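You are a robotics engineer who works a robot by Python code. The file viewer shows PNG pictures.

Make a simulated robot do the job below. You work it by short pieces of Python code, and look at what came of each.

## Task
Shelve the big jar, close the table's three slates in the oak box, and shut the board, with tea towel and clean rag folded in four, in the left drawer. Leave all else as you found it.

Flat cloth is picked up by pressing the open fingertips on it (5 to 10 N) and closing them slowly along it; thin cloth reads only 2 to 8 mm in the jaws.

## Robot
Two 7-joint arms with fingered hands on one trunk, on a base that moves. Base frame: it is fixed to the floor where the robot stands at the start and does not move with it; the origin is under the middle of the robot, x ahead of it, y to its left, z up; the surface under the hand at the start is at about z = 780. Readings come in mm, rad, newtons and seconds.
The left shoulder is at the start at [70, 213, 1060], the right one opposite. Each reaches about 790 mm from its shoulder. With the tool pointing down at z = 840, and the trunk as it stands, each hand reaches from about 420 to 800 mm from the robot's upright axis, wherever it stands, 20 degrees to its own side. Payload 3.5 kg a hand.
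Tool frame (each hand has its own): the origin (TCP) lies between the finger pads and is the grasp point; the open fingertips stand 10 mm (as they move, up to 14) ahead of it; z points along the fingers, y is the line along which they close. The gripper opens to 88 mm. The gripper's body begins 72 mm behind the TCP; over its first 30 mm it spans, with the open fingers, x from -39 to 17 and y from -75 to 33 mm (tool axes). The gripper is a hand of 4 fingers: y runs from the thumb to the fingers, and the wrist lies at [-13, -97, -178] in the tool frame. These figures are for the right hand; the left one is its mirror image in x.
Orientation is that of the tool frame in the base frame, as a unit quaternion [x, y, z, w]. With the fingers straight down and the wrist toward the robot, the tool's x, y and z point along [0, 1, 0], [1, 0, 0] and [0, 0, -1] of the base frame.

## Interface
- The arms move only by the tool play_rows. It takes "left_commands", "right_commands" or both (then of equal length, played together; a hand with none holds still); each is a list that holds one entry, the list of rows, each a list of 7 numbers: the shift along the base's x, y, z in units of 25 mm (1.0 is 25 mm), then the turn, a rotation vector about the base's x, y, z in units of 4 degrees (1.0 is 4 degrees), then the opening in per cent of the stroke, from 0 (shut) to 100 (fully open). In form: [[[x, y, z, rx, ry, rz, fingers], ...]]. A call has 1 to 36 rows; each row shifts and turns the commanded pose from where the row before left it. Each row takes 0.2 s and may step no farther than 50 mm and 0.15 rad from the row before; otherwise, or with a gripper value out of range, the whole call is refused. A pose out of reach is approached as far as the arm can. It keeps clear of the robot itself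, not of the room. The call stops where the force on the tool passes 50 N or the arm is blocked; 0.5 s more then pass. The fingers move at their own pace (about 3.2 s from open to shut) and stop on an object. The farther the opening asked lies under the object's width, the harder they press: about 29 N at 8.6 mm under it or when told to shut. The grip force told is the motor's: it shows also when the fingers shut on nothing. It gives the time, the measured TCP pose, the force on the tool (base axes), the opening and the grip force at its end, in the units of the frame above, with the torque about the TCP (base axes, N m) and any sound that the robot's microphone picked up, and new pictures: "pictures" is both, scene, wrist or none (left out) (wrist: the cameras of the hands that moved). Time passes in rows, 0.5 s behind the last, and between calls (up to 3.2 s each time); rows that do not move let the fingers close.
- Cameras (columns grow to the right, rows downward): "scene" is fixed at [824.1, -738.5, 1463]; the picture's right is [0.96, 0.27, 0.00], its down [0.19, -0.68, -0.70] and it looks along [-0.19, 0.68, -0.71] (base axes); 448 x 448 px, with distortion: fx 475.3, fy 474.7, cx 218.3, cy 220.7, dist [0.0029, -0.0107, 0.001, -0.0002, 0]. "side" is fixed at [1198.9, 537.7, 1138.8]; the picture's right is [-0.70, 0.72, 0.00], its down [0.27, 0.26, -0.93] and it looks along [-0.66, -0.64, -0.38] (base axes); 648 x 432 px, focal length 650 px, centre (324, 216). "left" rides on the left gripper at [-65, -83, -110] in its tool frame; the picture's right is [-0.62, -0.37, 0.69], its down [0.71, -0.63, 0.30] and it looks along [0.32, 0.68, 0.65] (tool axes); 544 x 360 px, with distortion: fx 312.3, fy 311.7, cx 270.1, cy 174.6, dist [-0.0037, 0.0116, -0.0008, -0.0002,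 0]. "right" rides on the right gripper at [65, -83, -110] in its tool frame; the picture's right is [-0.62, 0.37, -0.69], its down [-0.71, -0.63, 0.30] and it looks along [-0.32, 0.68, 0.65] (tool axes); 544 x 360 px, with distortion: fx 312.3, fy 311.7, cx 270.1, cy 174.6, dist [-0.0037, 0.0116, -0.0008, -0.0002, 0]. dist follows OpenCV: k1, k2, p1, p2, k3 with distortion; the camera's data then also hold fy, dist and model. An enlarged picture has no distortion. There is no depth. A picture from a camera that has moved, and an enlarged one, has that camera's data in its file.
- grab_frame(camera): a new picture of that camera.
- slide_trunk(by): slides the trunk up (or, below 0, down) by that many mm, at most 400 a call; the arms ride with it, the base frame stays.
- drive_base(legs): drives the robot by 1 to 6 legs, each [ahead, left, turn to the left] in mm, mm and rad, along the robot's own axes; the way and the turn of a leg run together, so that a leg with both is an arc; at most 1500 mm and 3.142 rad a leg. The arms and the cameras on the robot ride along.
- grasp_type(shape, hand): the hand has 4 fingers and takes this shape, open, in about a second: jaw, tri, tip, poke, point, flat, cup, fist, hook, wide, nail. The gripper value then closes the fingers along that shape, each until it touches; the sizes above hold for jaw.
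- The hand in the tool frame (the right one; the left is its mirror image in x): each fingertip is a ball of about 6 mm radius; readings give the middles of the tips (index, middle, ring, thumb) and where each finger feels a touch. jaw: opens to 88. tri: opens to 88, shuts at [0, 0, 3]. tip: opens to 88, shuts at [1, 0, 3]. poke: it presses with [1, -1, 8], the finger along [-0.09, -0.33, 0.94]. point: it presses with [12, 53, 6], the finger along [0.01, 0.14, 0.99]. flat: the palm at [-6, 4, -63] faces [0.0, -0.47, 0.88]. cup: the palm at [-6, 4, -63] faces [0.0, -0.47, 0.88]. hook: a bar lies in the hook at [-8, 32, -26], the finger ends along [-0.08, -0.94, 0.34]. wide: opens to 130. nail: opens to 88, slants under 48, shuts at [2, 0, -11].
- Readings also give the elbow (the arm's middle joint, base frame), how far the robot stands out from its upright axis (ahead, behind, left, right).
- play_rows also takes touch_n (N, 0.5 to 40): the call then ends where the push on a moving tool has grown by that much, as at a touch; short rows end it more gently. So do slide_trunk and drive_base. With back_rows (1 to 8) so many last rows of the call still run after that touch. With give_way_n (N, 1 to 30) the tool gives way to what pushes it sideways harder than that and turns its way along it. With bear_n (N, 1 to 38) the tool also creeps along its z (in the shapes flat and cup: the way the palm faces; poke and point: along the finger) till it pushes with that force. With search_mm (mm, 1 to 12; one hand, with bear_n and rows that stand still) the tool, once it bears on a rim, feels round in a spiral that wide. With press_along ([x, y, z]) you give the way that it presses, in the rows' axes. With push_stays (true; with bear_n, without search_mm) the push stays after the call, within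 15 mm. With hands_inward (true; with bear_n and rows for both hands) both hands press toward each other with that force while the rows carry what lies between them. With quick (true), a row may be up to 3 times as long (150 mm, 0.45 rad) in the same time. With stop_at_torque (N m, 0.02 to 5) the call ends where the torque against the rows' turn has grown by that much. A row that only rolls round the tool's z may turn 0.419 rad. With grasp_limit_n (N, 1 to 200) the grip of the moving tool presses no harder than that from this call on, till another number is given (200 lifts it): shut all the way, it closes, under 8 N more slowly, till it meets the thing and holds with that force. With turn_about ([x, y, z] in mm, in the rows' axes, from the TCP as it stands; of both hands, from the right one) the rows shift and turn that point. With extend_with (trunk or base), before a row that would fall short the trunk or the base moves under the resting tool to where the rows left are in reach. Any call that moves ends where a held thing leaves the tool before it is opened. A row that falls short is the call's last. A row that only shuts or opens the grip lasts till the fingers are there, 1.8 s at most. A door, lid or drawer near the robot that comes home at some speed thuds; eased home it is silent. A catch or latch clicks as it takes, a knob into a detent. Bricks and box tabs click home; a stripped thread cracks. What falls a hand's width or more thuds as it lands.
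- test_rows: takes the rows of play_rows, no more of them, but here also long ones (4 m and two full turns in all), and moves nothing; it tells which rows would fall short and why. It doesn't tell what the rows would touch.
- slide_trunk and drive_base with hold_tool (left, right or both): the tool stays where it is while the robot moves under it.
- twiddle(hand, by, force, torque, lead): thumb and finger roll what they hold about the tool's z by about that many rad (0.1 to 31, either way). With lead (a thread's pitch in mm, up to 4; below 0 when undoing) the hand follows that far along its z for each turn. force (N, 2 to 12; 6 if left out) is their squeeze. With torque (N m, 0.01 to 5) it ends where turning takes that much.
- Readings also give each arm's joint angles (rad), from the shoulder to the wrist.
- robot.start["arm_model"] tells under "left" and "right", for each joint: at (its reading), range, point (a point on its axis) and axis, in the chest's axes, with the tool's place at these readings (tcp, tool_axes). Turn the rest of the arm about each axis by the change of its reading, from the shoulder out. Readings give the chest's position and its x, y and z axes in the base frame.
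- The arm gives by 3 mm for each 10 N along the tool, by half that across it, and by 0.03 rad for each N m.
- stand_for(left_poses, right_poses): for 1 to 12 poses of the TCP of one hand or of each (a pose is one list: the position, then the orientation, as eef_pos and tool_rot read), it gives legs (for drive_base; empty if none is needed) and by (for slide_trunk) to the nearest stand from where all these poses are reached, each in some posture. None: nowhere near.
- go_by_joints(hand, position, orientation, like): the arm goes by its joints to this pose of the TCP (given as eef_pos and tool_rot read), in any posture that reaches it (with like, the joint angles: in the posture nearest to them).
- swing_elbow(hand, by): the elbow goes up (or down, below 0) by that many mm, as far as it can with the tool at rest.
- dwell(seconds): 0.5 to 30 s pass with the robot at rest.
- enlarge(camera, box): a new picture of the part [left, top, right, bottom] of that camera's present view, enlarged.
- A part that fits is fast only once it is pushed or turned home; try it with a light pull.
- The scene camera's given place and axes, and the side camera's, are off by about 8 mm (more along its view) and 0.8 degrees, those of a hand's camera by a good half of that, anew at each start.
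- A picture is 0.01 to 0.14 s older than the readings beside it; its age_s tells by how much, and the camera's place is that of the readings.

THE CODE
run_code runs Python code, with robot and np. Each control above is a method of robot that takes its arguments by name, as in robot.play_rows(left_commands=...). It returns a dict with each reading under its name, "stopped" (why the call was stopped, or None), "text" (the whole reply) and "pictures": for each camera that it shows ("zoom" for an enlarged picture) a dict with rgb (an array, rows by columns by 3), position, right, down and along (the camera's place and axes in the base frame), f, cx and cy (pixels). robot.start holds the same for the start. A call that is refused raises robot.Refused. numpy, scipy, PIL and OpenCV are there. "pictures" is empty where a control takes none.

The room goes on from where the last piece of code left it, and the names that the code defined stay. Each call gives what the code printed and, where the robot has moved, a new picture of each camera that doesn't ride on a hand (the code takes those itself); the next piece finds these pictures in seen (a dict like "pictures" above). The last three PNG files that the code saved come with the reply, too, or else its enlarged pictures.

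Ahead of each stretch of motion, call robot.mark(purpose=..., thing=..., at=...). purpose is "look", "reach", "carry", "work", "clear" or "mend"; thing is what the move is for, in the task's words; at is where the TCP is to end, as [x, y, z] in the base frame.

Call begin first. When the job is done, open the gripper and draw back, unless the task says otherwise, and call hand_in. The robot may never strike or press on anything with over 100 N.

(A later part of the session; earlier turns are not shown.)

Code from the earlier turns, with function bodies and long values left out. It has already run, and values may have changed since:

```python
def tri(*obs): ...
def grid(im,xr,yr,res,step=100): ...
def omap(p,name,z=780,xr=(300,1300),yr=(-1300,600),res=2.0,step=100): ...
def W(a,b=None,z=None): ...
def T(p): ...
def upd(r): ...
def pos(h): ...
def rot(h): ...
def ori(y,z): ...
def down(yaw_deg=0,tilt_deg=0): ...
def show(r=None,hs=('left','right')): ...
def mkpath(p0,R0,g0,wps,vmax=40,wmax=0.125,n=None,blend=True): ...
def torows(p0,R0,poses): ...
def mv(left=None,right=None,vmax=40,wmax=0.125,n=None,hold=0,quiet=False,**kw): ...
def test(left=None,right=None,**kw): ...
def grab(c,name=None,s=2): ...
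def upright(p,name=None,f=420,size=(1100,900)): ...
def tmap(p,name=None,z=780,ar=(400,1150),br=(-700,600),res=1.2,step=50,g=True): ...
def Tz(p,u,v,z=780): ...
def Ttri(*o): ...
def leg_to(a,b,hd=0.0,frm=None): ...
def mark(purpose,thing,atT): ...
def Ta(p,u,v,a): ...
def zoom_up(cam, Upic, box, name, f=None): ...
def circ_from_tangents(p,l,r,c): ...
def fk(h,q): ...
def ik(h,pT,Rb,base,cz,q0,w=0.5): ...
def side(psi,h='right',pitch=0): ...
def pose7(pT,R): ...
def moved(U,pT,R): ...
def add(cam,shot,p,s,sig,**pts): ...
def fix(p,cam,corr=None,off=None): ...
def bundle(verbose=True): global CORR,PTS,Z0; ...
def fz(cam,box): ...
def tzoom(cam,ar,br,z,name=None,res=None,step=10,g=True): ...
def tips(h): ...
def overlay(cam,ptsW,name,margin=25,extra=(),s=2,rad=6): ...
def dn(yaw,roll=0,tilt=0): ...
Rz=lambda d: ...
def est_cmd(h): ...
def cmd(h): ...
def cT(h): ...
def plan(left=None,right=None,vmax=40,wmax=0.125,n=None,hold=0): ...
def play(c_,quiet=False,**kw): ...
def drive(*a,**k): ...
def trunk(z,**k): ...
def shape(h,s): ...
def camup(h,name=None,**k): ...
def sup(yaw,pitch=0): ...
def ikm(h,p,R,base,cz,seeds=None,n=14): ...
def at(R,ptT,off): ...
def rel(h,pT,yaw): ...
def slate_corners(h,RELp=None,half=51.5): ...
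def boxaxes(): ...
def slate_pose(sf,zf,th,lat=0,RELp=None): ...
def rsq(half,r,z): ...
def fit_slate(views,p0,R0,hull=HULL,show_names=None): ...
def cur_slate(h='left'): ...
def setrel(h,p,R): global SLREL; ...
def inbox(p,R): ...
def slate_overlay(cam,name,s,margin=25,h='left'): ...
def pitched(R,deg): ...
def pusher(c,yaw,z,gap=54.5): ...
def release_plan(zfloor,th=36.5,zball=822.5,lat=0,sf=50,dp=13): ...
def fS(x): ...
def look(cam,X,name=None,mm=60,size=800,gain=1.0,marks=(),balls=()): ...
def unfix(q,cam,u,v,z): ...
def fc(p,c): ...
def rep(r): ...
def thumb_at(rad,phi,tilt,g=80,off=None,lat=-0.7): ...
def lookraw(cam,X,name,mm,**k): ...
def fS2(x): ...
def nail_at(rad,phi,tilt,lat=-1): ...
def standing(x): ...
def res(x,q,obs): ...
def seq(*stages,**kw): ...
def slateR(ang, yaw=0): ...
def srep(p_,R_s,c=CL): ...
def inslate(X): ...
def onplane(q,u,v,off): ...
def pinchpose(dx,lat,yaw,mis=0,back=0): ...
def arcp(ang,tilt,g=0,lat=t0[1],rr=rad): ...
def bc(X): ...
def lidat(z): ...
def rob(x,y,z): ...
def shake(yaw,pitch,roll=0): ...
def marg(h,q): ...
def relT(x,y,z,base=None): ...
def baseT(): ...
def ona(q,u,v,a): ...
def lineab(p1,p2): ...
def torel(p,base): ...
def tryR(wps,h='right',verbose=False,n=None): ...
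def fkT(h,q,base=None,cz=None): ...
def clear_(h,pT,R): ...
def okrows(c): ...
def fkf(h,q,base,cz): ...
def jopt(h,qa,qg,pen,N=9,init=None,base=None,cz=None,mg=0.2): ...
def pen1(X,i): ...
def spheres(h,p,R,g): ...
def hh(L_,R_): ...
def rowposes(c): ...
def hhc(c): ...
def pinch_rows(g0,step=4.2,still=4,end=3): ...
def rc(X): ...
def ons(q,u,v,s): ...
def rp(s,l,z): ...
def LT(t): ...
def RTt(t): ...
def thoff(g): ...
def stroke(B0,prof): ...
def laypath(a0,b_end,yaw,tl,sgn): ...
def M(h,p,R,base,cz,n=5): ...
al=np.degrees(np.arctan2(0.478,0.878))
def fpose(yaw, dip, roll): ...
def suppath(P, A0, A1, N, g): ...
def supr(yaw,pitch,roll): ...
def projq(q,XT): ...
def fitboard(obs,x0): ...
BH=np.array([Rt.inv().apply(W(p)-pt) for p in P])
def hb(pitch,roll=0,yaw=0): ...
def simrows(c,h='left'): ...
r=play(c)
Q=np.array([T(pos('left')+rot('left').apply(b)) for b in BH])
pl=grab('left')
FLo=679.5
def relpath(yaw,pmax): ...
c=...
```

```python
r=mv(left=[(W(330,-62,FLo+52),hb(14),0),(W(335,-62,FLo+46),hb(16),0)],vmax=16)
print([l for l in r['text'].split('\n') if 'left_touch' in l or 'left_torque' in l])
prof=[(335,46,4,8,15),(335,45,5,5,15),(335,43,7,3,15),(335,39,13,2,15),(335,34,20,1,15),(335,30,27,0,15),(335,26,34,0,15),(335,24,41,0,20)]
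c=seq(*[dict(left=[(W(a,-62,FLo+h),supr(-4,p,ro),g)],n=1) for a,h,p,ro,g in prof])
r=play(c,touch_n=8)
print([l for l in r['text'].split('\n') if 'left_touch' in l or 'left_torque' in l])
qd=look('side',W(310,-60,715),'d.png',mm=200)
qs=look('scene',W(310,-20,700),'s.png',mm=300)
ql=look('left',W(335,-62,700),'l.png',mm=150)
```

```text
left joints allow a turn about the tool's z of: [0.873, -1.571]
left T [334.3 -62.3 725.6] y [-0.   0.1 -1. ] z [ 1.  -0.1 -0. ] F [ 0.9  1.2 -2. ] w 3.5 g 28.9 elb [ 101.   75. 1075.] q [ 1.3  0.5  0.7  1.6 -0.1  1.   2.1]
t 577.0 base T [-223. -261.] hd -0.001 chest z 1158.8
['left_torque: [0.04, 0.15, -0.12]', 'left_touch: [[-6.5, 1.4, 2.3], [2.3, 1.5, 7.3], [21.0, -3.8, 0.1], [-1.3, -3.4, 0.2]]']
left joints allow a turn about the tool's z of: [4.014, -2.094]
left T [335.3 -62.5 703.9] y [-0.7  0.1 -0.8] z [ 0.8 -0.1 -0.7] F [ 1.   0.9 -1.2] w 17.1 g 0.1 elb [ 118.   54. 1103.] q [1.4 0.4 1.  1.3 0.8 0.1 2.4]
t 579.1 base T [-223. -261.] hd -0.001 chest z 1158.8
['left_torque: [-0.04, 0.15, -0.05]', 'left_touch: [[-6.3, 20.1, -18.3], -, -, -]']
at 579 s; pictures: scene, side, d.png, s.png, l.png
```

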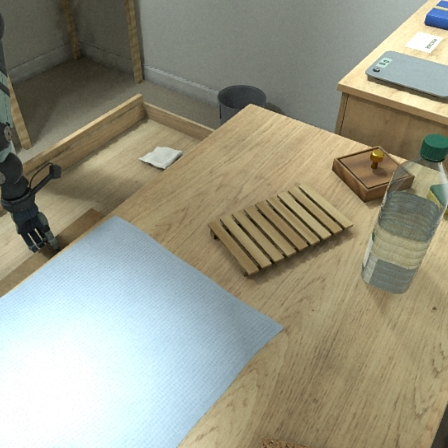

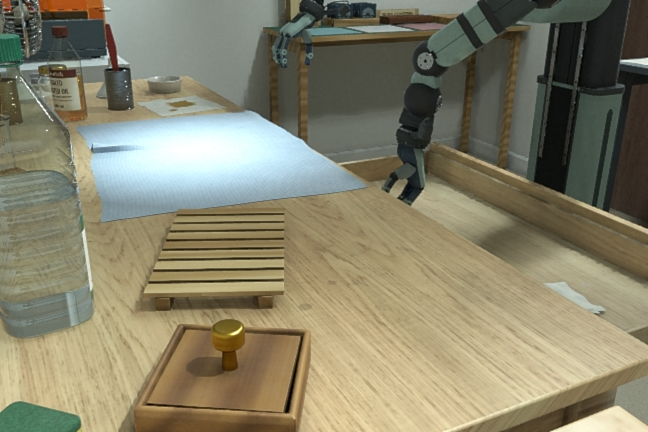

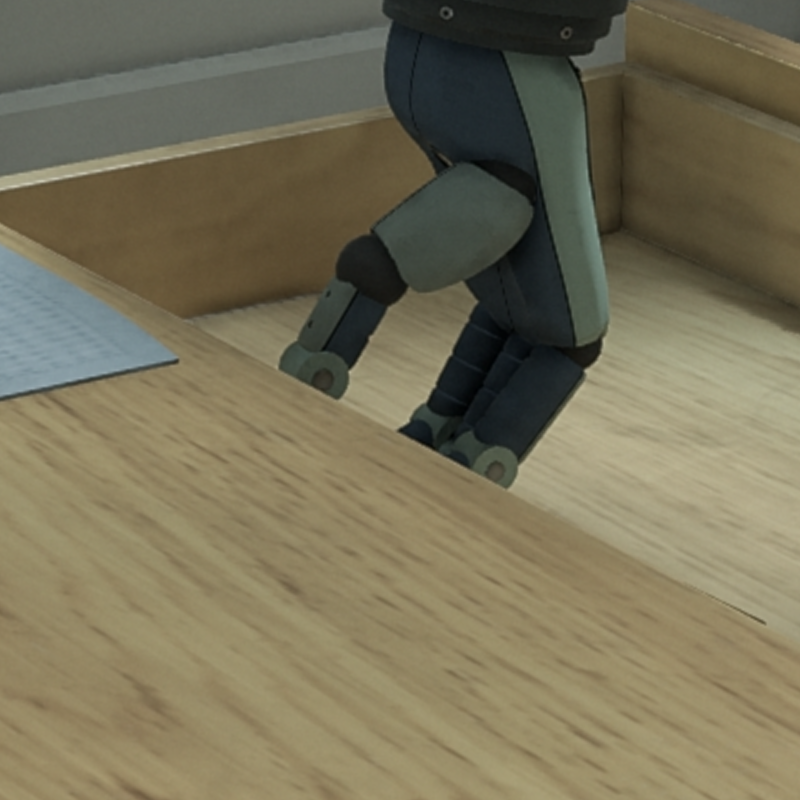

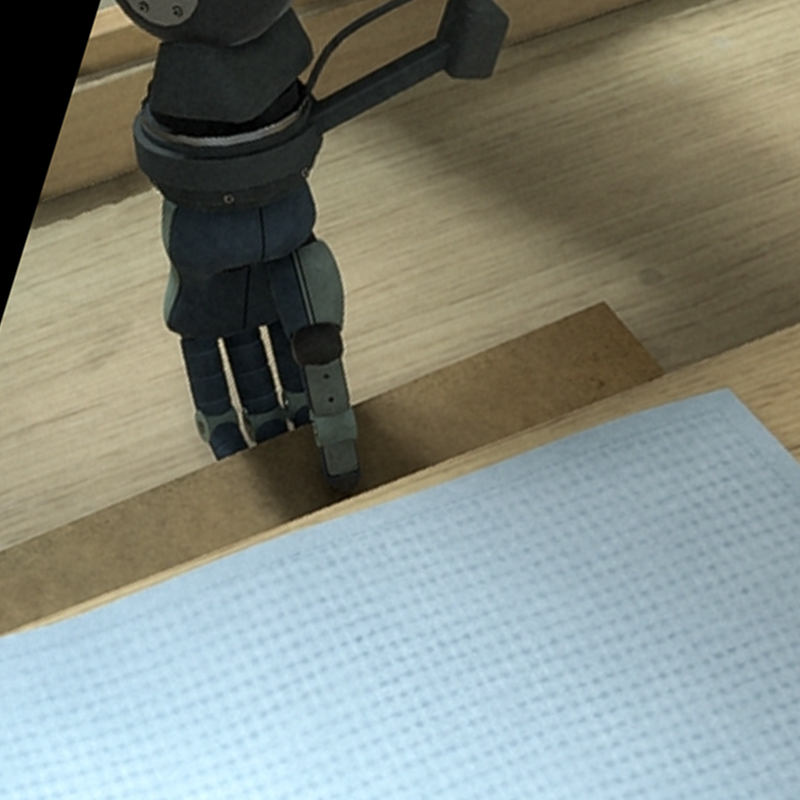

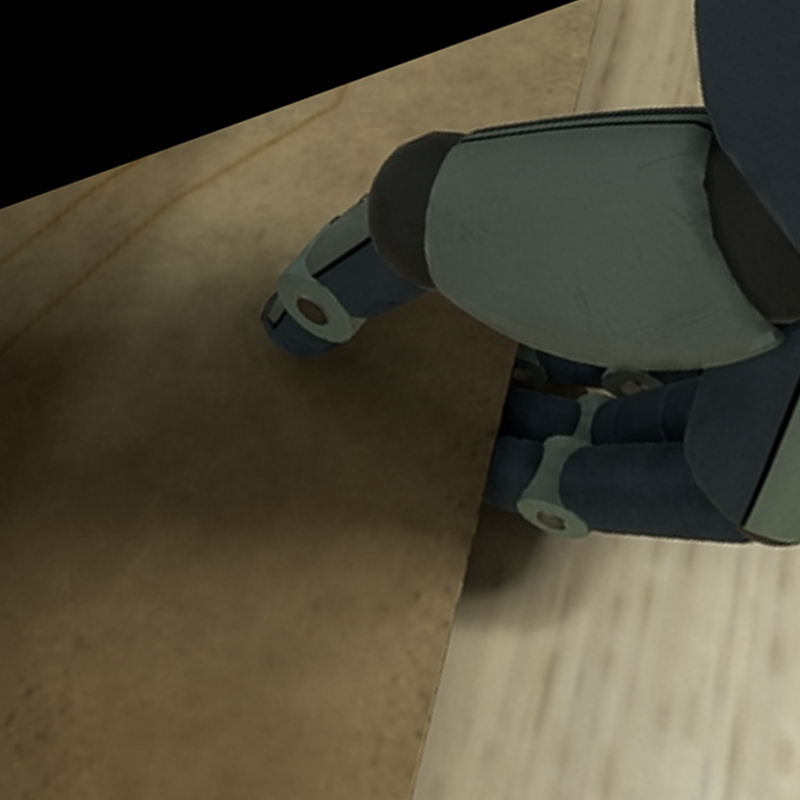

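```python
mark('clear','board: let it slide off the fingers in the drawer',(300,-62,712))
prof=[(334,23,48,0,29),(333,23,55,0,38),(331,24,62,0,48),(328,25,69,0,60),(322,25,73,0,62),(312,26,75,0,62),(300,28,75,0,62)]
c=seq(*[dict(left=[(W(a,-62,FLo+h),supr(-4,p,ro),g)],n=1) for a,h,p,ro,g in prof]); print(okrows(c))
r=play(c,touch_n=8)
print([l for l in r['text'].split('\n') if 'left_touch' in l or 'left_torque' in l or 'heard' in l or 'sound' in l])
qs=look('scene',W(300,-20,690),'s.png',mm=300)
ql=look('left',W(305,-62,690),'l.png',mm=150)
```

```text
(True, 'every row is in reach')
left joints allow a turn about the tool's z of: [5.061, -1.047]
left T [301.7 -62.2 707.5] y [-1.   0.1 -0.3] z [ 0.3 -0.  -1. ] F [ 0.7  0.5 -0.2] w 52.8 g 0.1 elb [ 124.  -80. 1065.] q [ 1.3 -0.1  0.4  0.5  1.  -1.1  2.3]
t 581.6 base T [-223. -261.] hd -0.001 chest z 1157.7
['left_torque: [-0.02, 0.12, 0.02]']
at 582 s; pictures: scene, side, s.png, l.png
```

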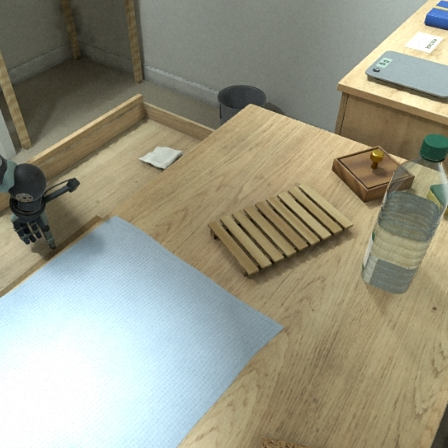

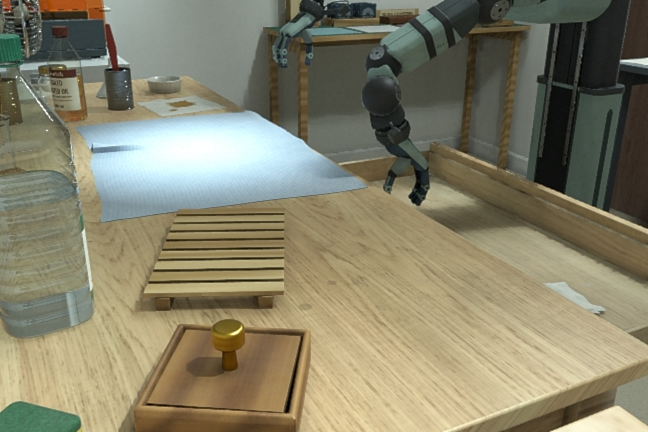

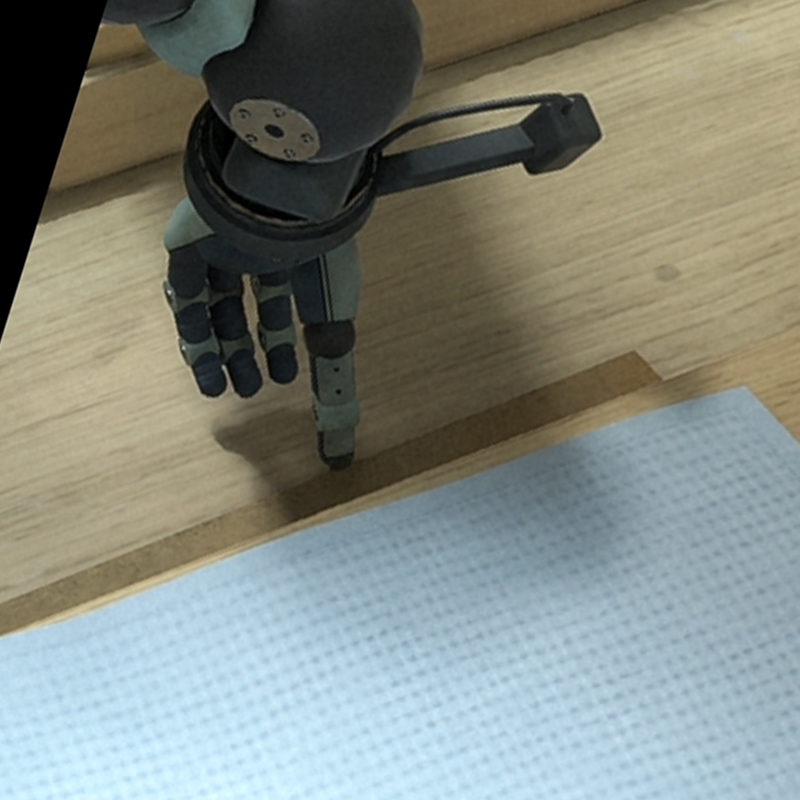

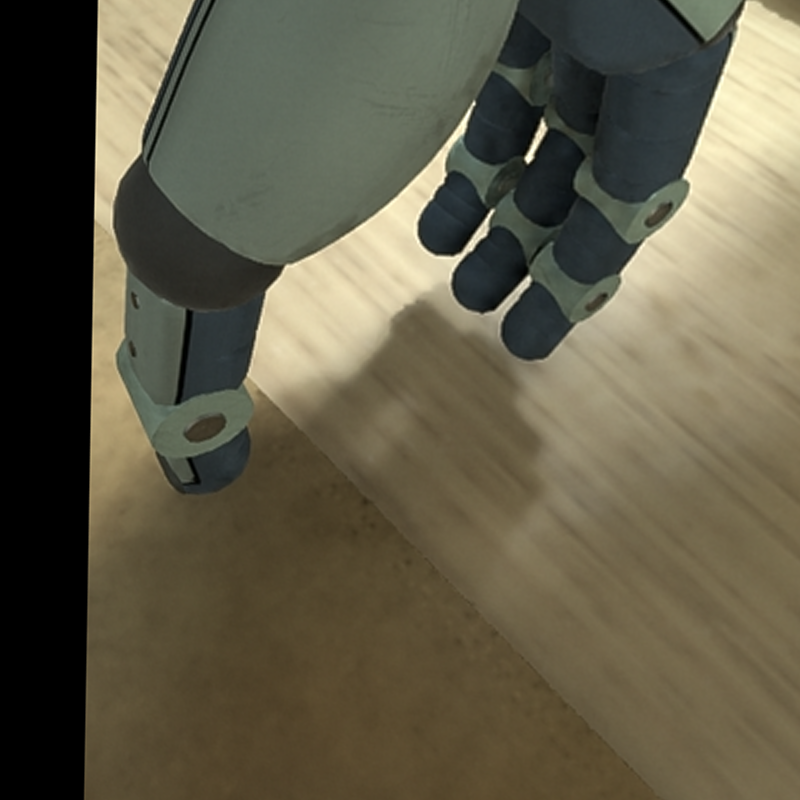

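```python
tzoom('side',(380,900),(-640,120),778,'t_side.png',step=20)
tzoom('scene',(380,900),(-400,160),778,'t_scene.png',step=20)
for B,cz in [((15,-262,0.0),1160),((15,-262,0.0),1230),((-30,-262,0.0),1160)]:
    print(B,cz,'fold1',[M(h,p,R,B,cz,n=4) for h,p,R in [('left',(640,-8,790),down(-3,0)),('right',(609,-543,790),down(-3,0)),('left',(690,10,1010),down(0,15)),('left',(450,10,795),down(0,25)),('right',(450,-525,795),down(0,25))]])
    print('   fold2',[M(h,p,R,B,cz,n=4) for h,p,R in [('left',(460,-255,790),down(-90,0)),('right',(615,-255,790),down(90,0)),('left',(460,-255,1110),down(-90,15)),('right',(615,-255,1110),down(90,15))]])
```

```text
(15, -262, 0.0) 1160 fold1 [(0.88, 0.0), (1.01, 0.0), (0.81, 0.0), (0.39, 0.0), (0.38, 0.0)]
   fold2 [(0.57, 0.0), (0.22, 0.0), (0.56, 0.0), (0.55, 0.0)]
(15, -262, 0.0) 1230 fold1 [(0.79, 0.0), (0.92, 0.0), (0.97, 0.0), (0.32, 0.0), (0.3, 0.0)]
   fold2 [(0.47, 0.0), None, (0.64, 0.0), (0.54, 0.0)]
(-30, -262, 0.0) 1160 fold1 [(0.73, 0.0), (0.87, 0.0), (0.86, 0.0), (0.5, 0.0), (0.5, 0.0)]
   fold2 [(0.47, 0.0), None, (0.6, 0.0), None]
at 582 s; pictures: t_side.png, t_scene.png
```

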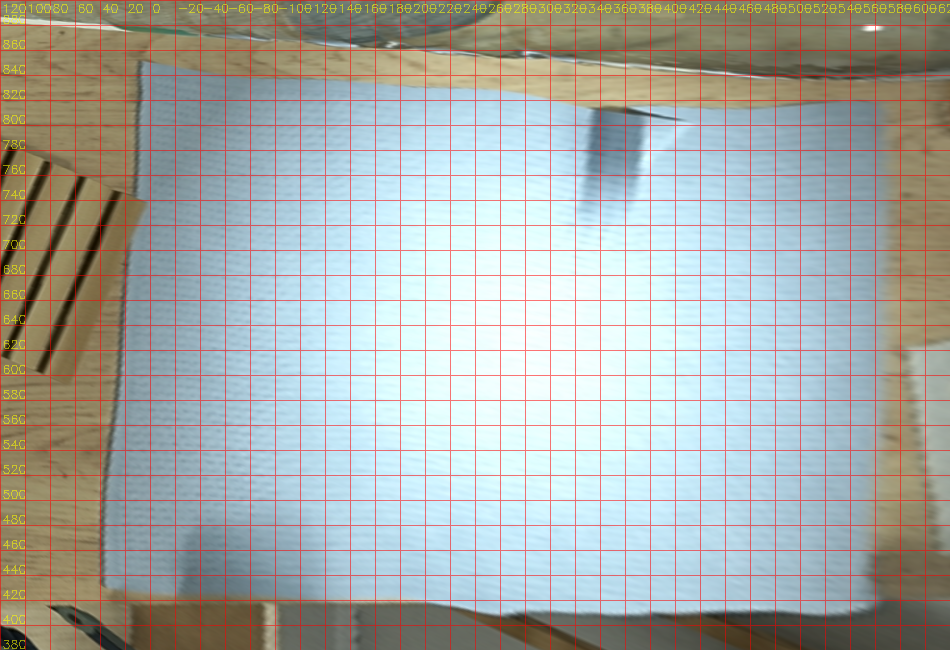

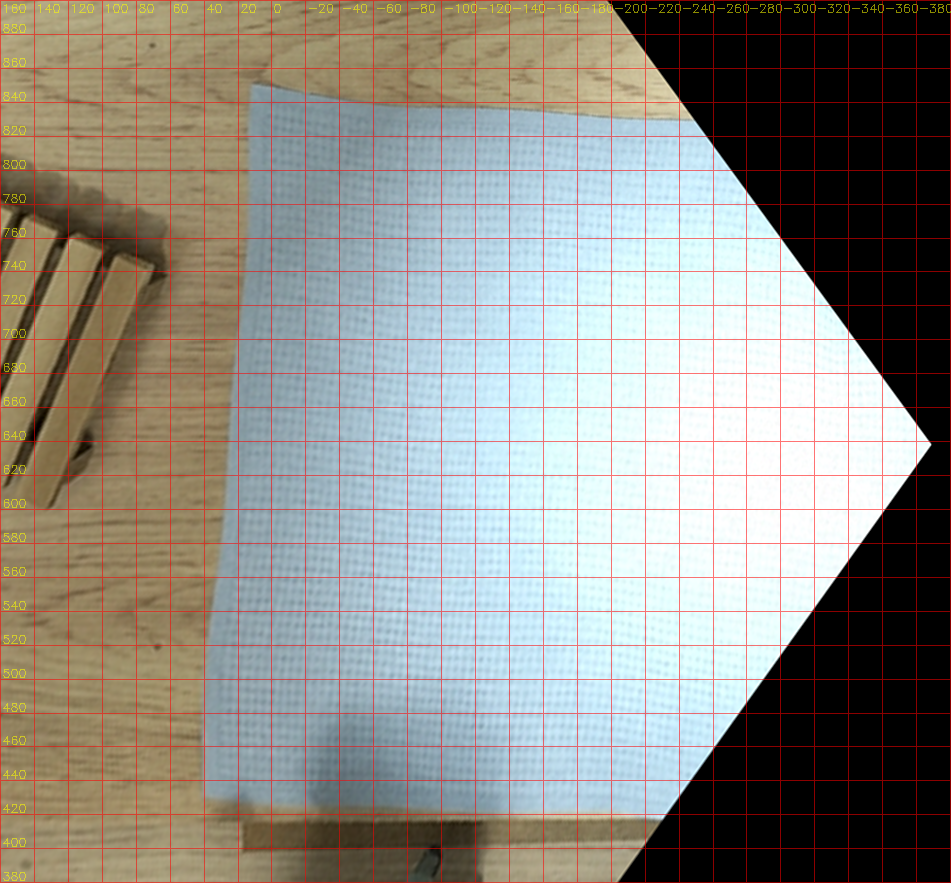

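```python
pL=cT('left'); pR=cT('right')
wl=suppath([pL+[-8,0,35],(290,-55,830),(350,-30,870),(398,-8,850)],(-4,75+al-6,-180),(-3,90-al,0),27,58)
c=seq(dict(left=[(W(pL+[-8,0,35]),fpose(-4,75+al-6,-180),60)],right=[(W(pR),cmd('right')[1],58)],n=2),dict(left=wl,right=[(W(371,-543,850),down(-3,0.8),58)],n=27))
A=np.array(c['left_commands'][0]); print(np.linalg.norm(A[:,:3],axis=1).max()*25,np.linalg.norm(A[:,3:6],axis=1).max()*4)
print(okrows(c))
for p,R in simrows(c)[::3]: print(T(p),T(p+R.apply([13,-97,-178])),T(p+R.apply([-65,-83,-110])))
```

```text
17.951323071016244 7.024476081955997
(True, 'every row is in reach')
[296. -62. 725.] [332.2 -77.6 924.3] [345.4  -0.3 855.3]
[292.3 -60.6 757.1] [308.5 -74.6 959.1] [340.9  -3.6 889.8]
[296.2 -56.8 783.6] [293.4 -67.9 986.4] [353.2 -15.5 918.7]
[304.  -51.9 806. ] [ 283.2  -58.7 1008. ] [362.3 -31.6 945.3]
[315.1 -46.1 824.4] [ 277.8  -47.7 1024.1] [365.9 -49.4 968. ]
[328.7 -39.5 838.6] [ 276.7  -35.6 1035. ] [363.1 -65.8 984.7]
[344.2 -32.3 848.5] [ 279.4  -23.2 1040.8] [354.5 -78.2 993.4]
[360.9 -24.7 853.9] [ 285.1  -11.3 1041.9] [341.7 -84.1 992.9]
[378.1 -17.  854.8] [ 292.5   -0.5 1038.2] [327.2 -82.  982.8]
[395.2  -9.3 851. ] [ 300.5    8.6 1029.8] [313.7 -71.2 963.9]
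at 582 s; pictures: scene, side
```

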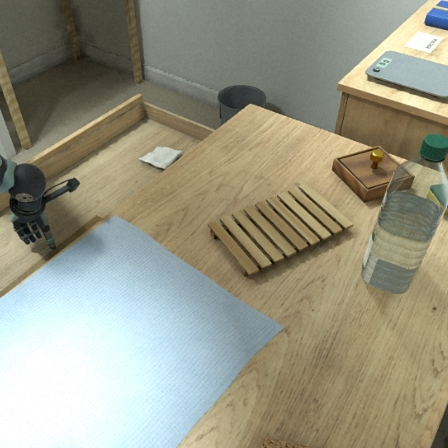

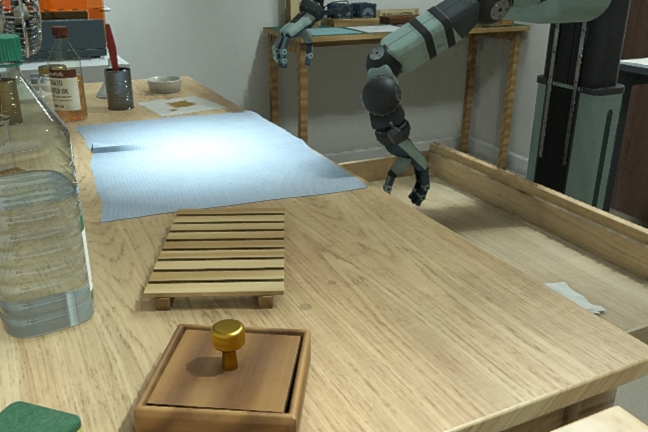

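```python
mark('reach','tea towel: midpoints of its short edges',(639,-8,795))
r=play(c)
r=drive((12,-262,0.0))
pl=grab('left','l.png',1.6); pr=grab('right','r.png',1.6)
```

```text
left joints allow a turn about the tool's z of: [1.396, -1.396] | right joints allow a turn about the tool's z of: [1.396, -1.745]
left T [397.9  -7.6 850.1] y [ 1.  -0.1 -0. ] z [-0.  0. -1.] F [0.1 0.3 0. ] w 51.2 g 0.0 elb [ 108.   50. 1252.] q [ 2.   0.4  0.3  1.5  0.2  0.1 -0.4]
right T [ 372.4 -543.4  849.9] y [ 1.  -0.1  0. ] z [ 0. -0. -1.] F [-0.3 -0.3  0.5] w 50.5 g 0.0 elb [  89. -617. 1250.] q [ 2.   0.5  0.4  1.6  0.3  0.2 -0.5]
t 588.5 base T [-223. -261.] hd -0.001 chest z 1158.0
left T [639.1  -7.7 848.7] y [ 1.  -0.1 -0. ] z [-0.  0. -1.] F [0.5 0.5 0.1] w 51.2 g 0.0 elb [ 347.   50. 1253.] q [ 2.   0.4  0.3  1.5  0.2  0.1 -0.4]
right T [ 613.4 -543.9  848.1] y [ 1.  -0.1  0. ] z [ 0. -0. -1.] F [ 0.5 -0.8  0.1] w 50.5 g 0.1 elb [ 328. -618. 1251.] q [ 2.   0.6  0.4  1.6  0.3  0.2 -0.5]
t 590.5 base T [  14. -258.] hd 0.002 chest z 1158.1
stands out [680.0, 260.0, 380.0, 430.0]
at 590 s; pictures: scene, side, l.png, r.png
```

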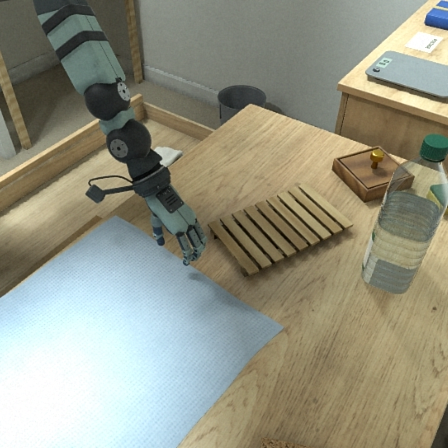

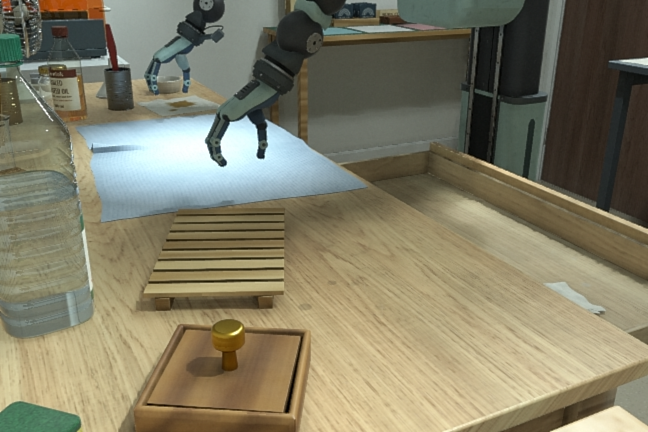

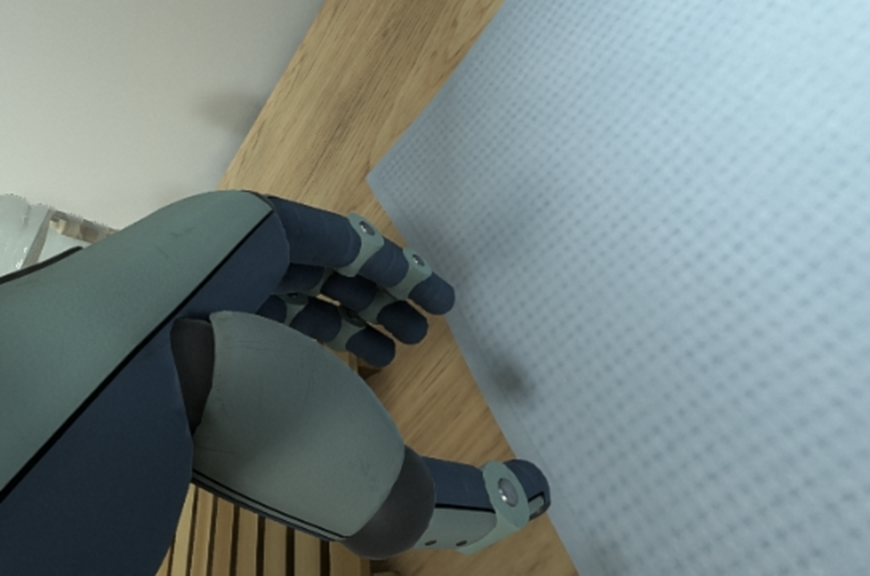

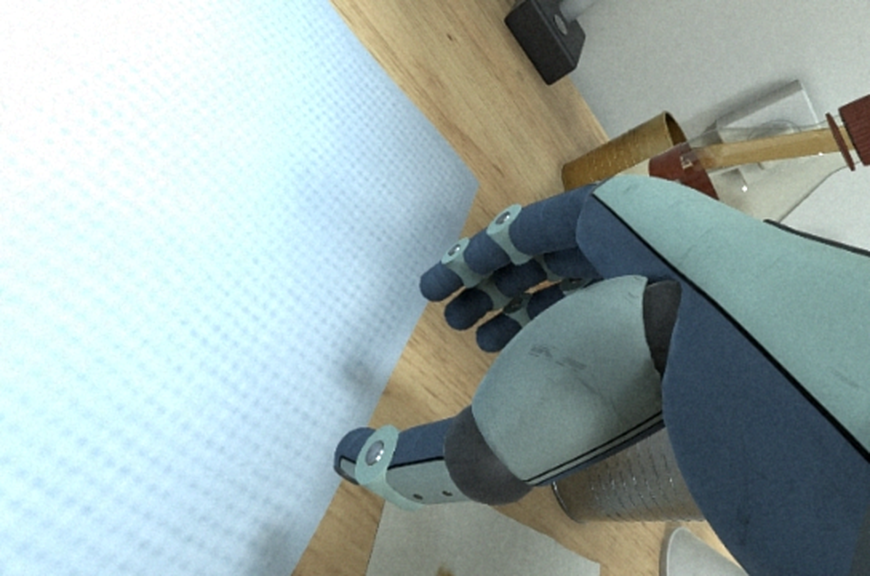

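```python
print('R',[Tz(pr,u/1.6,v/1.6,777.5) for u,v in [(478,183),(420,315),(372,425),(292,575),(400,85),(330,0)]])
print('L',[Tz(pl,u/1.6,v/1.6,783) for u,v in [(366,179),(455,335),(510,445),(578,575),(440,88),(503,0)]])
RTl=down(-3,0.8); RTr=down(-1,0.9)
PTl=np.array([639.5,-6,795.]); PTr=np.array([610,-546,792.])
r=mv(left=[(W(PTl),RTl,58)],right=[(W(PTr),RTr,58)],n=4)
print([T(t) for t in tips('left')],[T(t) for t in tips('right')])
qs=look('scene',W(640,0,785),'s.png',mm=160,balls=tips('left'))
qr=look('right',W(615,-555,780),'r.png',mm=130,balls=tips('right'))
```

```text
R [array([ 819.4, -573.3,  777.5]), array([ 694.5, -577.7,  777.5]), array([ 628.7, -580.2,  777.5]), array([ 565.4, -577.2,  777.5]), array([ 819.9, -491.3,  777.5]), array([ 818.2, -430.1,  777.5])]
L [array([856.5,   7.9, 783. ]), array([703. ,  15.6, 783. ]), array([642.7,  21.8, 783. ]), array([592.4,  25.9, 783. ]), array([846.3, -70.2, 783. ]), array([ 845.7, -132.1,  783. ])]
left joints allow a turn about the tool's z of: [1.222, -1.222] | right joints allow a turn about the tool's z of: [1.396, -1.571]
left T [637.7  -6.5 795.8] y [ 1.  -0.1  0. ] z [ 0. -0. -1.] F [0.1 0.4 0. ] w 51.2 g 0.1 elb [ 360.   46. 1210.] q [ 1.9  0.3  0.3  1.4  0.1  0.1 -0.4]
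right T [ 608.2 -545.7  792.9] y [ 1. -0.  0.] z [ 0. -0. -1.] F [ 0.  -0.3  0.4] w 50.5 g 0.0 elb [ 342. -613. 1211.] q [ 1.9  0.5  0.4  1.5  0.2  0.3 -0.5]
t 591.6 base T [  14. -258.] hd 0.002 chest z 1158.0
[array([669.6, -13.2, 792.9]), array([670.7,   1.4, 793.3]), array([672.4,  14.2, 796.8]), array([605.7,  -5.1, 793.6])] [array([ 641. , -540.9,  789.3]), array([ 639.1, -555.8,  790.2]), array([ 639.6, -569.6,  792.9]), array([ 576.5, -545.2,  790.4])]
at 592 s; pictures: scene, side, s.png, r.png
```

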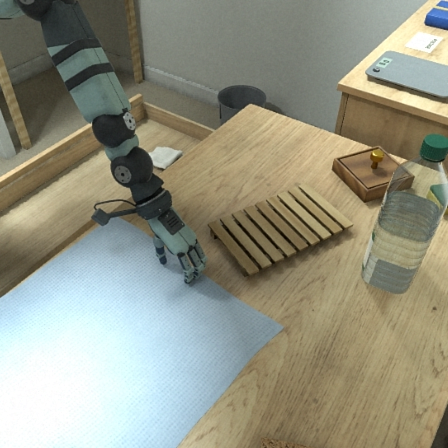

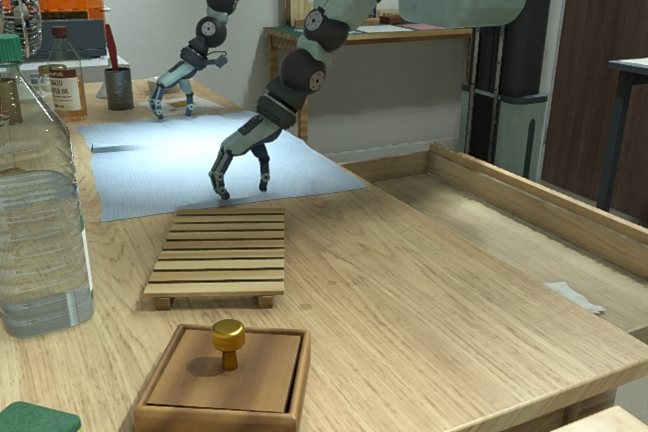

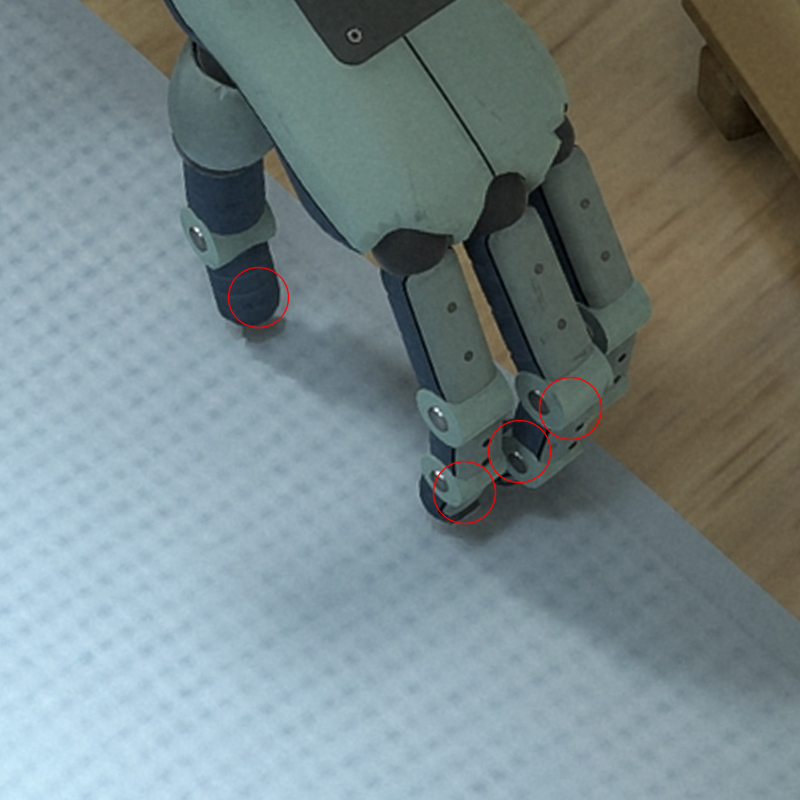

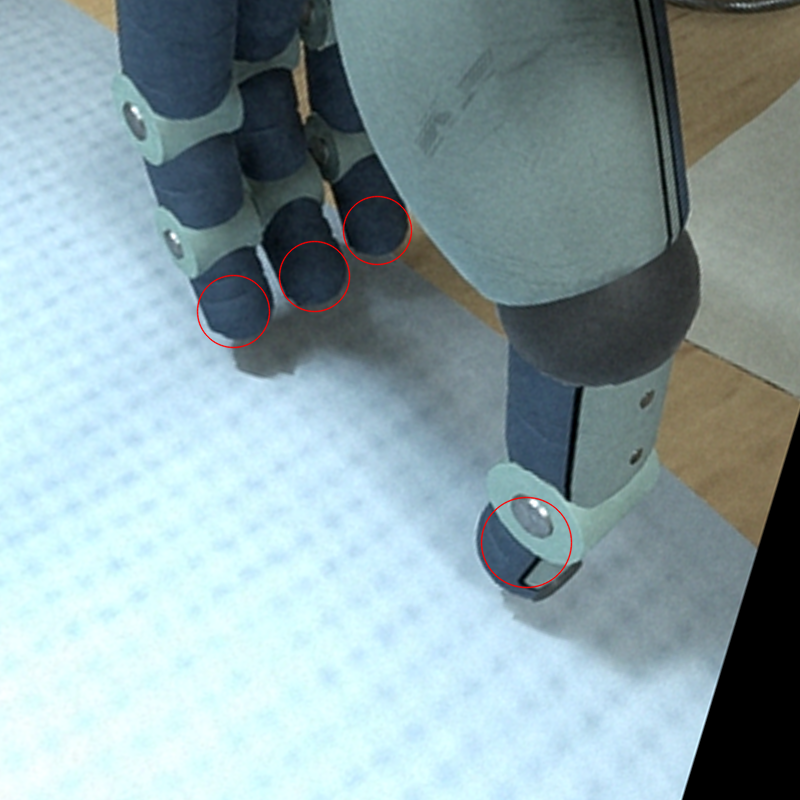

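```python
mark('work','tea towel: pinch up the midline for the first fold',(638,-6,790))
rows=[[0,0,-2/25,0,0,0,58]]+pinch_rows(58)
r=play({'left_commands':[rows],'right_commands':[rows]},bear_n=8.5)
print([T(t) for t in tips('left')],[T(t) for t in tips('right')])
qs=look('scene',W(640,0,785),'s.png',mm=200)
qr=look('right',W(612,-545,785),'r.png',mm=130)
tzoom('side',(380,900),(-640,120),778,'t_side.png',step=20)
```

```text
left joints allow a turn about the tool's z of: [1.222, -1.222] | right joints allow a turn about the tool's z of: [1.396, -1.396]
left T [639.9  -7.8 791.1] y [ 1.  -0.1  0. ] z [ 0. -0. -1.] F [-0.3 -0.7 10.6] w 7.6 g 28.8 elb [ 362.   43. 1202.] q [ 1.8  0.3  0.3  1.4  0.1  0.2 -0.4]
right T [ 610.1 -546.4  785.6] y [ 1. -0.  0.] z [ 0.  0. -1.] F [ 0.6 -1.1  9.7] w 5.9 g 29.3 elb [ 345. -610. 1202.] q [ 1.8  0.5  0.4  1.5  0.2  0.3 -0.5]
t 597.9 base T [  14. -258.] hd 0.002 chest z 1158.1
[array([650.5, -11. , 788. ]), array([649.6,   1. , 789.4]), array([646.9,  15.2, 791.2]), array([640. ,  -6.9, 791.7])] [array([ 618.2, -540.4,  783.1]), array([ 618.8, -555.5,  784.2]), array([ 614.6, -569.3,  785.4]), array([ 609.4, -545.1,  786.9])]
at 598 s; pictures: scene, side, s.png, r.png, t_side.png
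```

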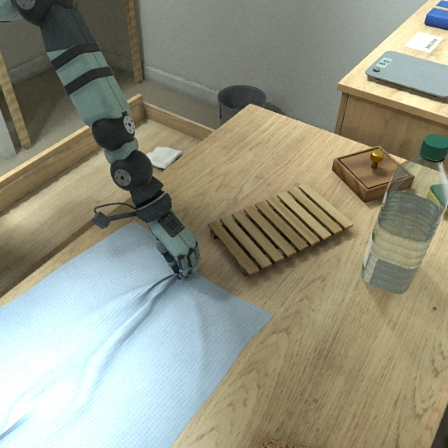

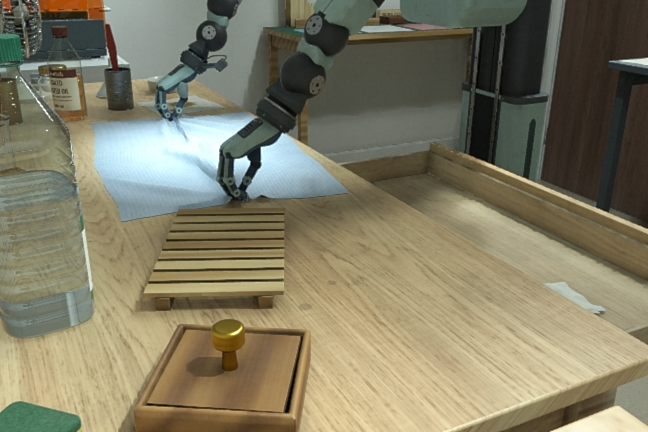

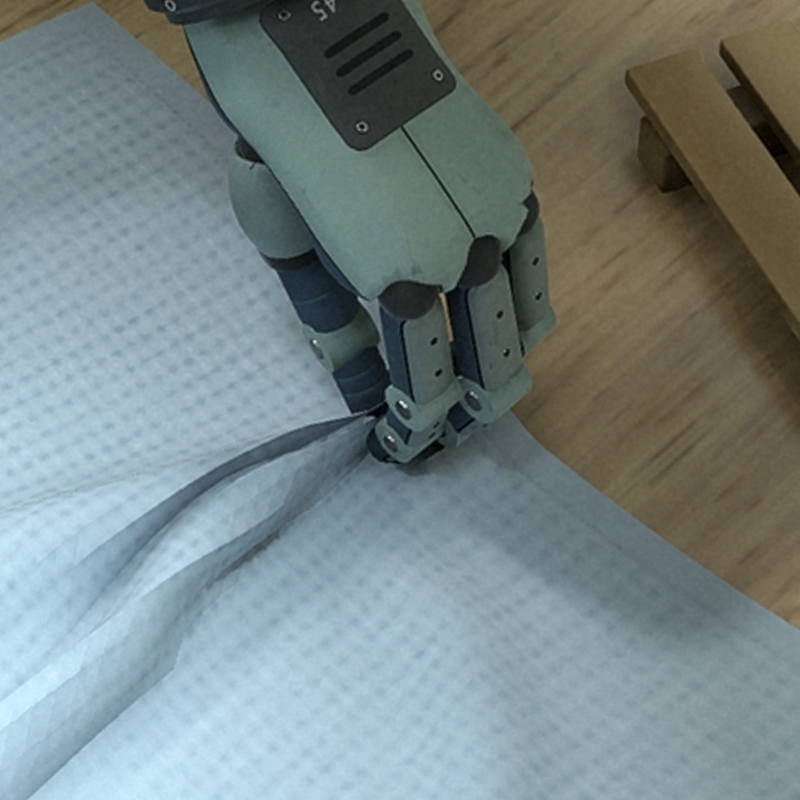

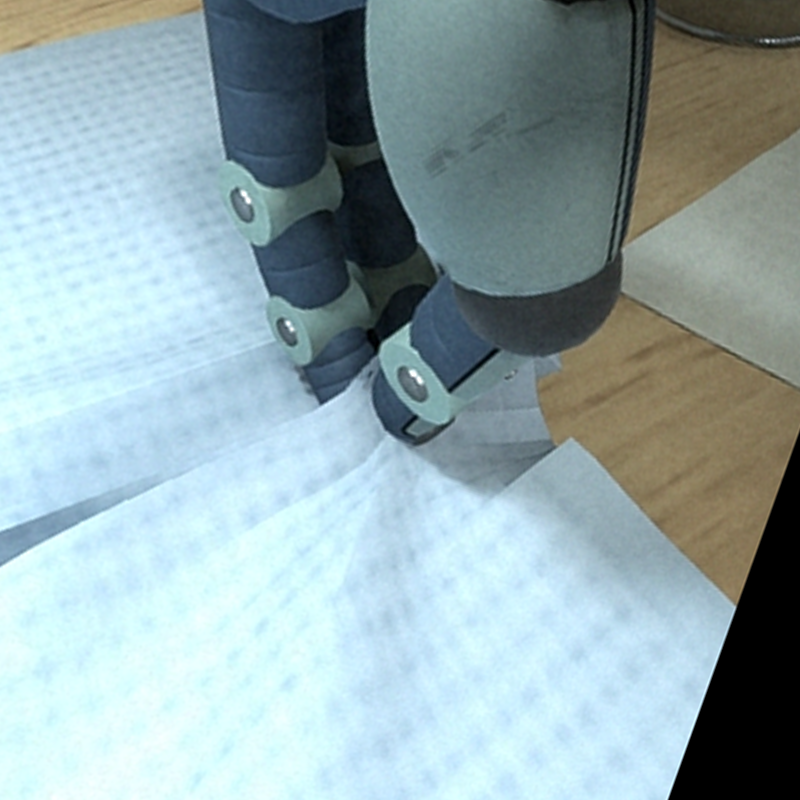

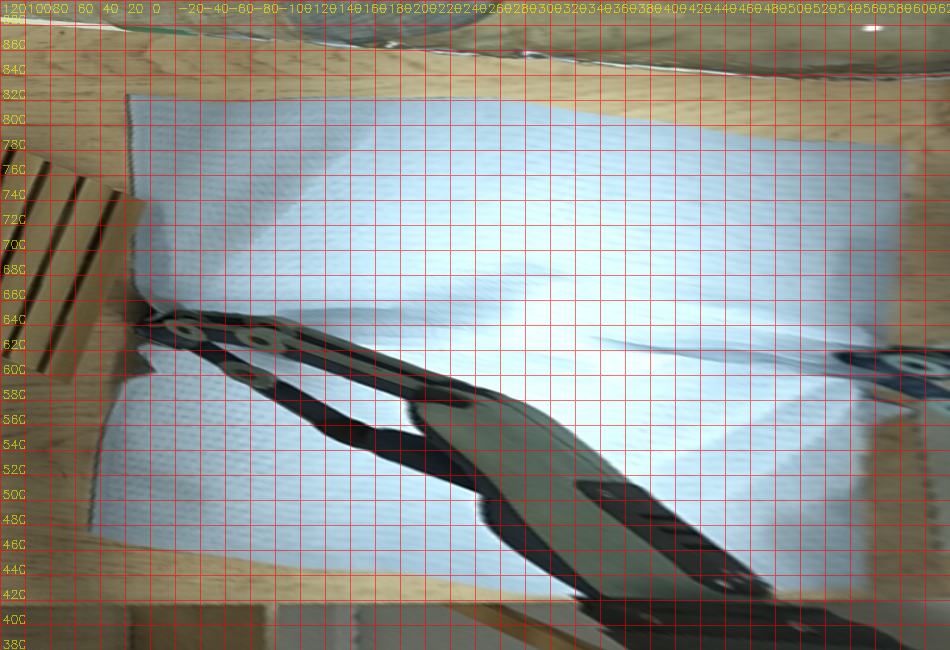

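```python
mark('work','tea towel: lift and lay down folded in two',(450,5,797))
c=plan(left=[(W(642,-6,850),down(-3,1),0),(W(655,0,950),down(-1,4),0),(W(685,5,1022),down(0,8),0)],
       right=[(W(614,-547,846),down(-1,1),0),(W(636,-542,947),down(-1,4),0),(W(682,-537,1019),down(0,8),0)],n=11)
print(okrows(c),[round(np.linalg.norm(a[0]-b[0])) for a,b in zip(simrows(c,'left'),simrows(c,'right'))])
r=play(c)
qs=look('scene',W(680,-120,900),'s.png',mm=500)
qd=look('side',W(680,-200,900),'d.png',mm=520)
```

```text
(True, 'every row is in reach') [540, 541, 542, 542, 542, 542, 542, 542, 542, 542, 542]
left joints allow a turn about the tool's z of: [1.222, -1.396] | right joints allow a turn about the tool's z of: [1.222, -1.396]
left T [ 682.7    6.2 1018. ] y [ 1.  -0.   0.1] z [ 0.1  0.  -1. ] F [ 0.3  0.  -0.5] w 5.0 g 29.0 elb [ 306.   45. 1331.] q [ 2.3  0.3  0.2  1.4  0.2 -0.1 -0.4]
right T [ 681.1 -536.5 1016.1] y [1.  0.  0.1] z [ 0.1 -0.  -1. ] F [-0.3 -0.1  0.1] w 1.5 g 29.0 elb [ 303. -596. 1317.] q [ 2.3  0.5  0.4  1.4  0.4 -0.1 -0.5]
t 601.4 base T [  14. -258.] hd 0.002 chest z 1158.5
at 602 s; pictures: scene, side, s.png, d.png
```

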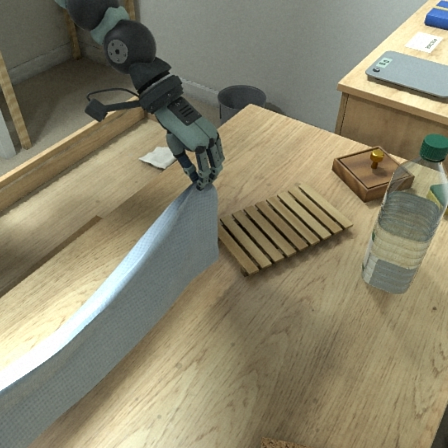

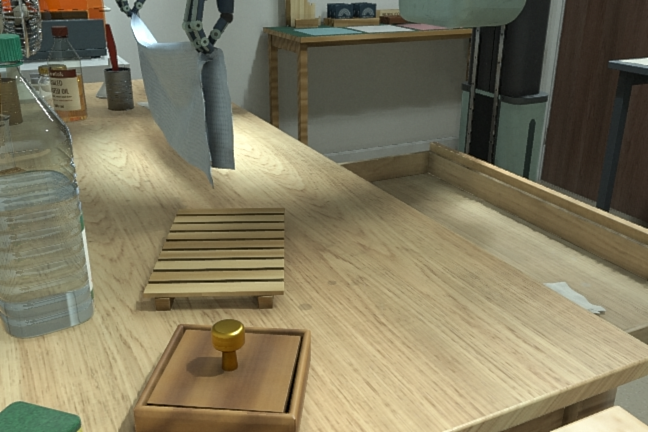

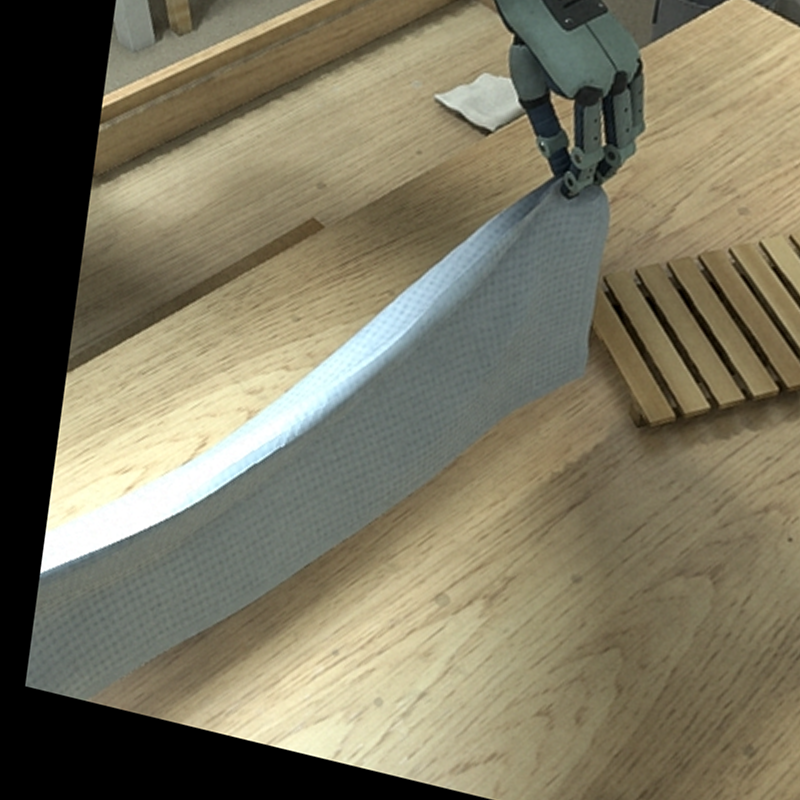

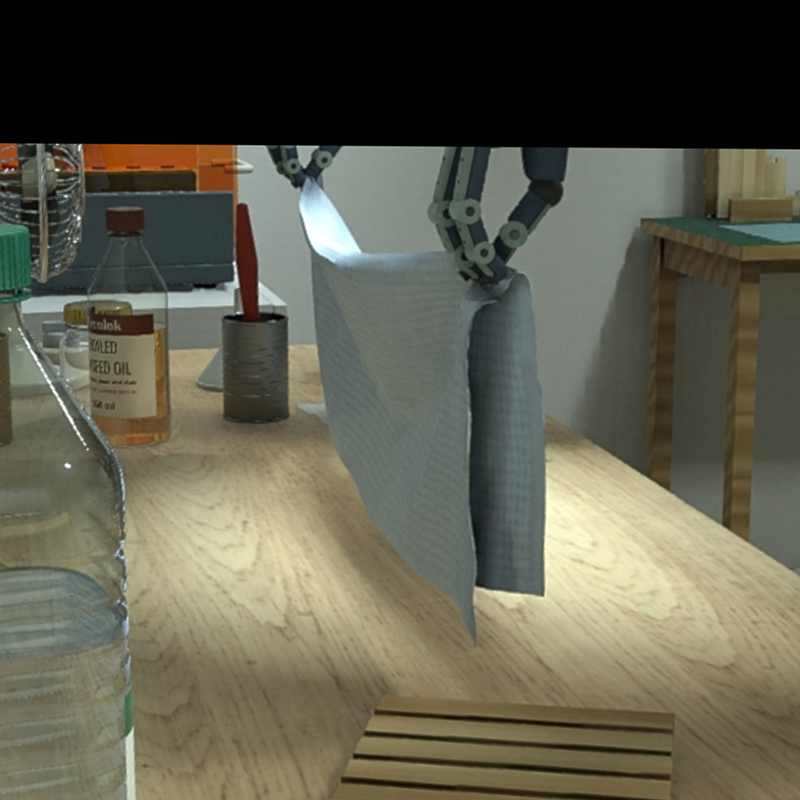

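```python
prof=[(668,1010,9),(640,992,11),(610,966,13),(580,935,16),(550,902,19),(522,868,22),(497,835,25),(479,810,27),(468,798,28),(460,794,28)]
st=[]
for i,(a,z,t) in enumerate(prof):
    sh=8*(i+1)/len(prof)
    st.append(dict(left=[(W(a+3,5+sh,z+4),down(0,t),0)],right=[(W(a,-537+sh,z),down(0,t),0)],n=2 if i<8 else 1))
c=seq(*st); print(okrows(c))
r=play(c)
tzoom('side',(380,760),(-640,120),780,'t_side.png',step=20)
qs=look('scene',W(550,-80,785),'s.png',mm=420)
qr=look('right',W(530,-520,785),'r.png',mm=260)
```

```text
(True, 'every row is in reach')
left joints allow a turn about the tool's z of: [3.142, -0.175] | right joints allow a turn about the tool's z of: [0.175, -3.142]
left T [461.3  13.7 794.9] y [ 0.9 -0.   0.5] z [ 0.5  0.  -0.9] F [ 0.6  0.7 -0.1] w 5.0 g 28.6 elb [ 290.  161. 1117.] q [ 1.5  0.8  0.1  2.1 -1.4  0.9 -1.9]
right T [ 458.5 -528.7  792.8] y [0.9 0.  0.5] z [ 0.5 -0.  -0.9] F [ 0.2 -0.   6. ] w 1.5 g 28.8 elb [ 281. -689. 1102.] q [ 1.4  0.8  0.3  2.1 -1.4  0.9 -2. ]
t 607.4 base T [  14. -258.] hd 0.002 chest z 1158.1
at 607 s; pictures: scene, side, t_side.png, s.png, r.png
```

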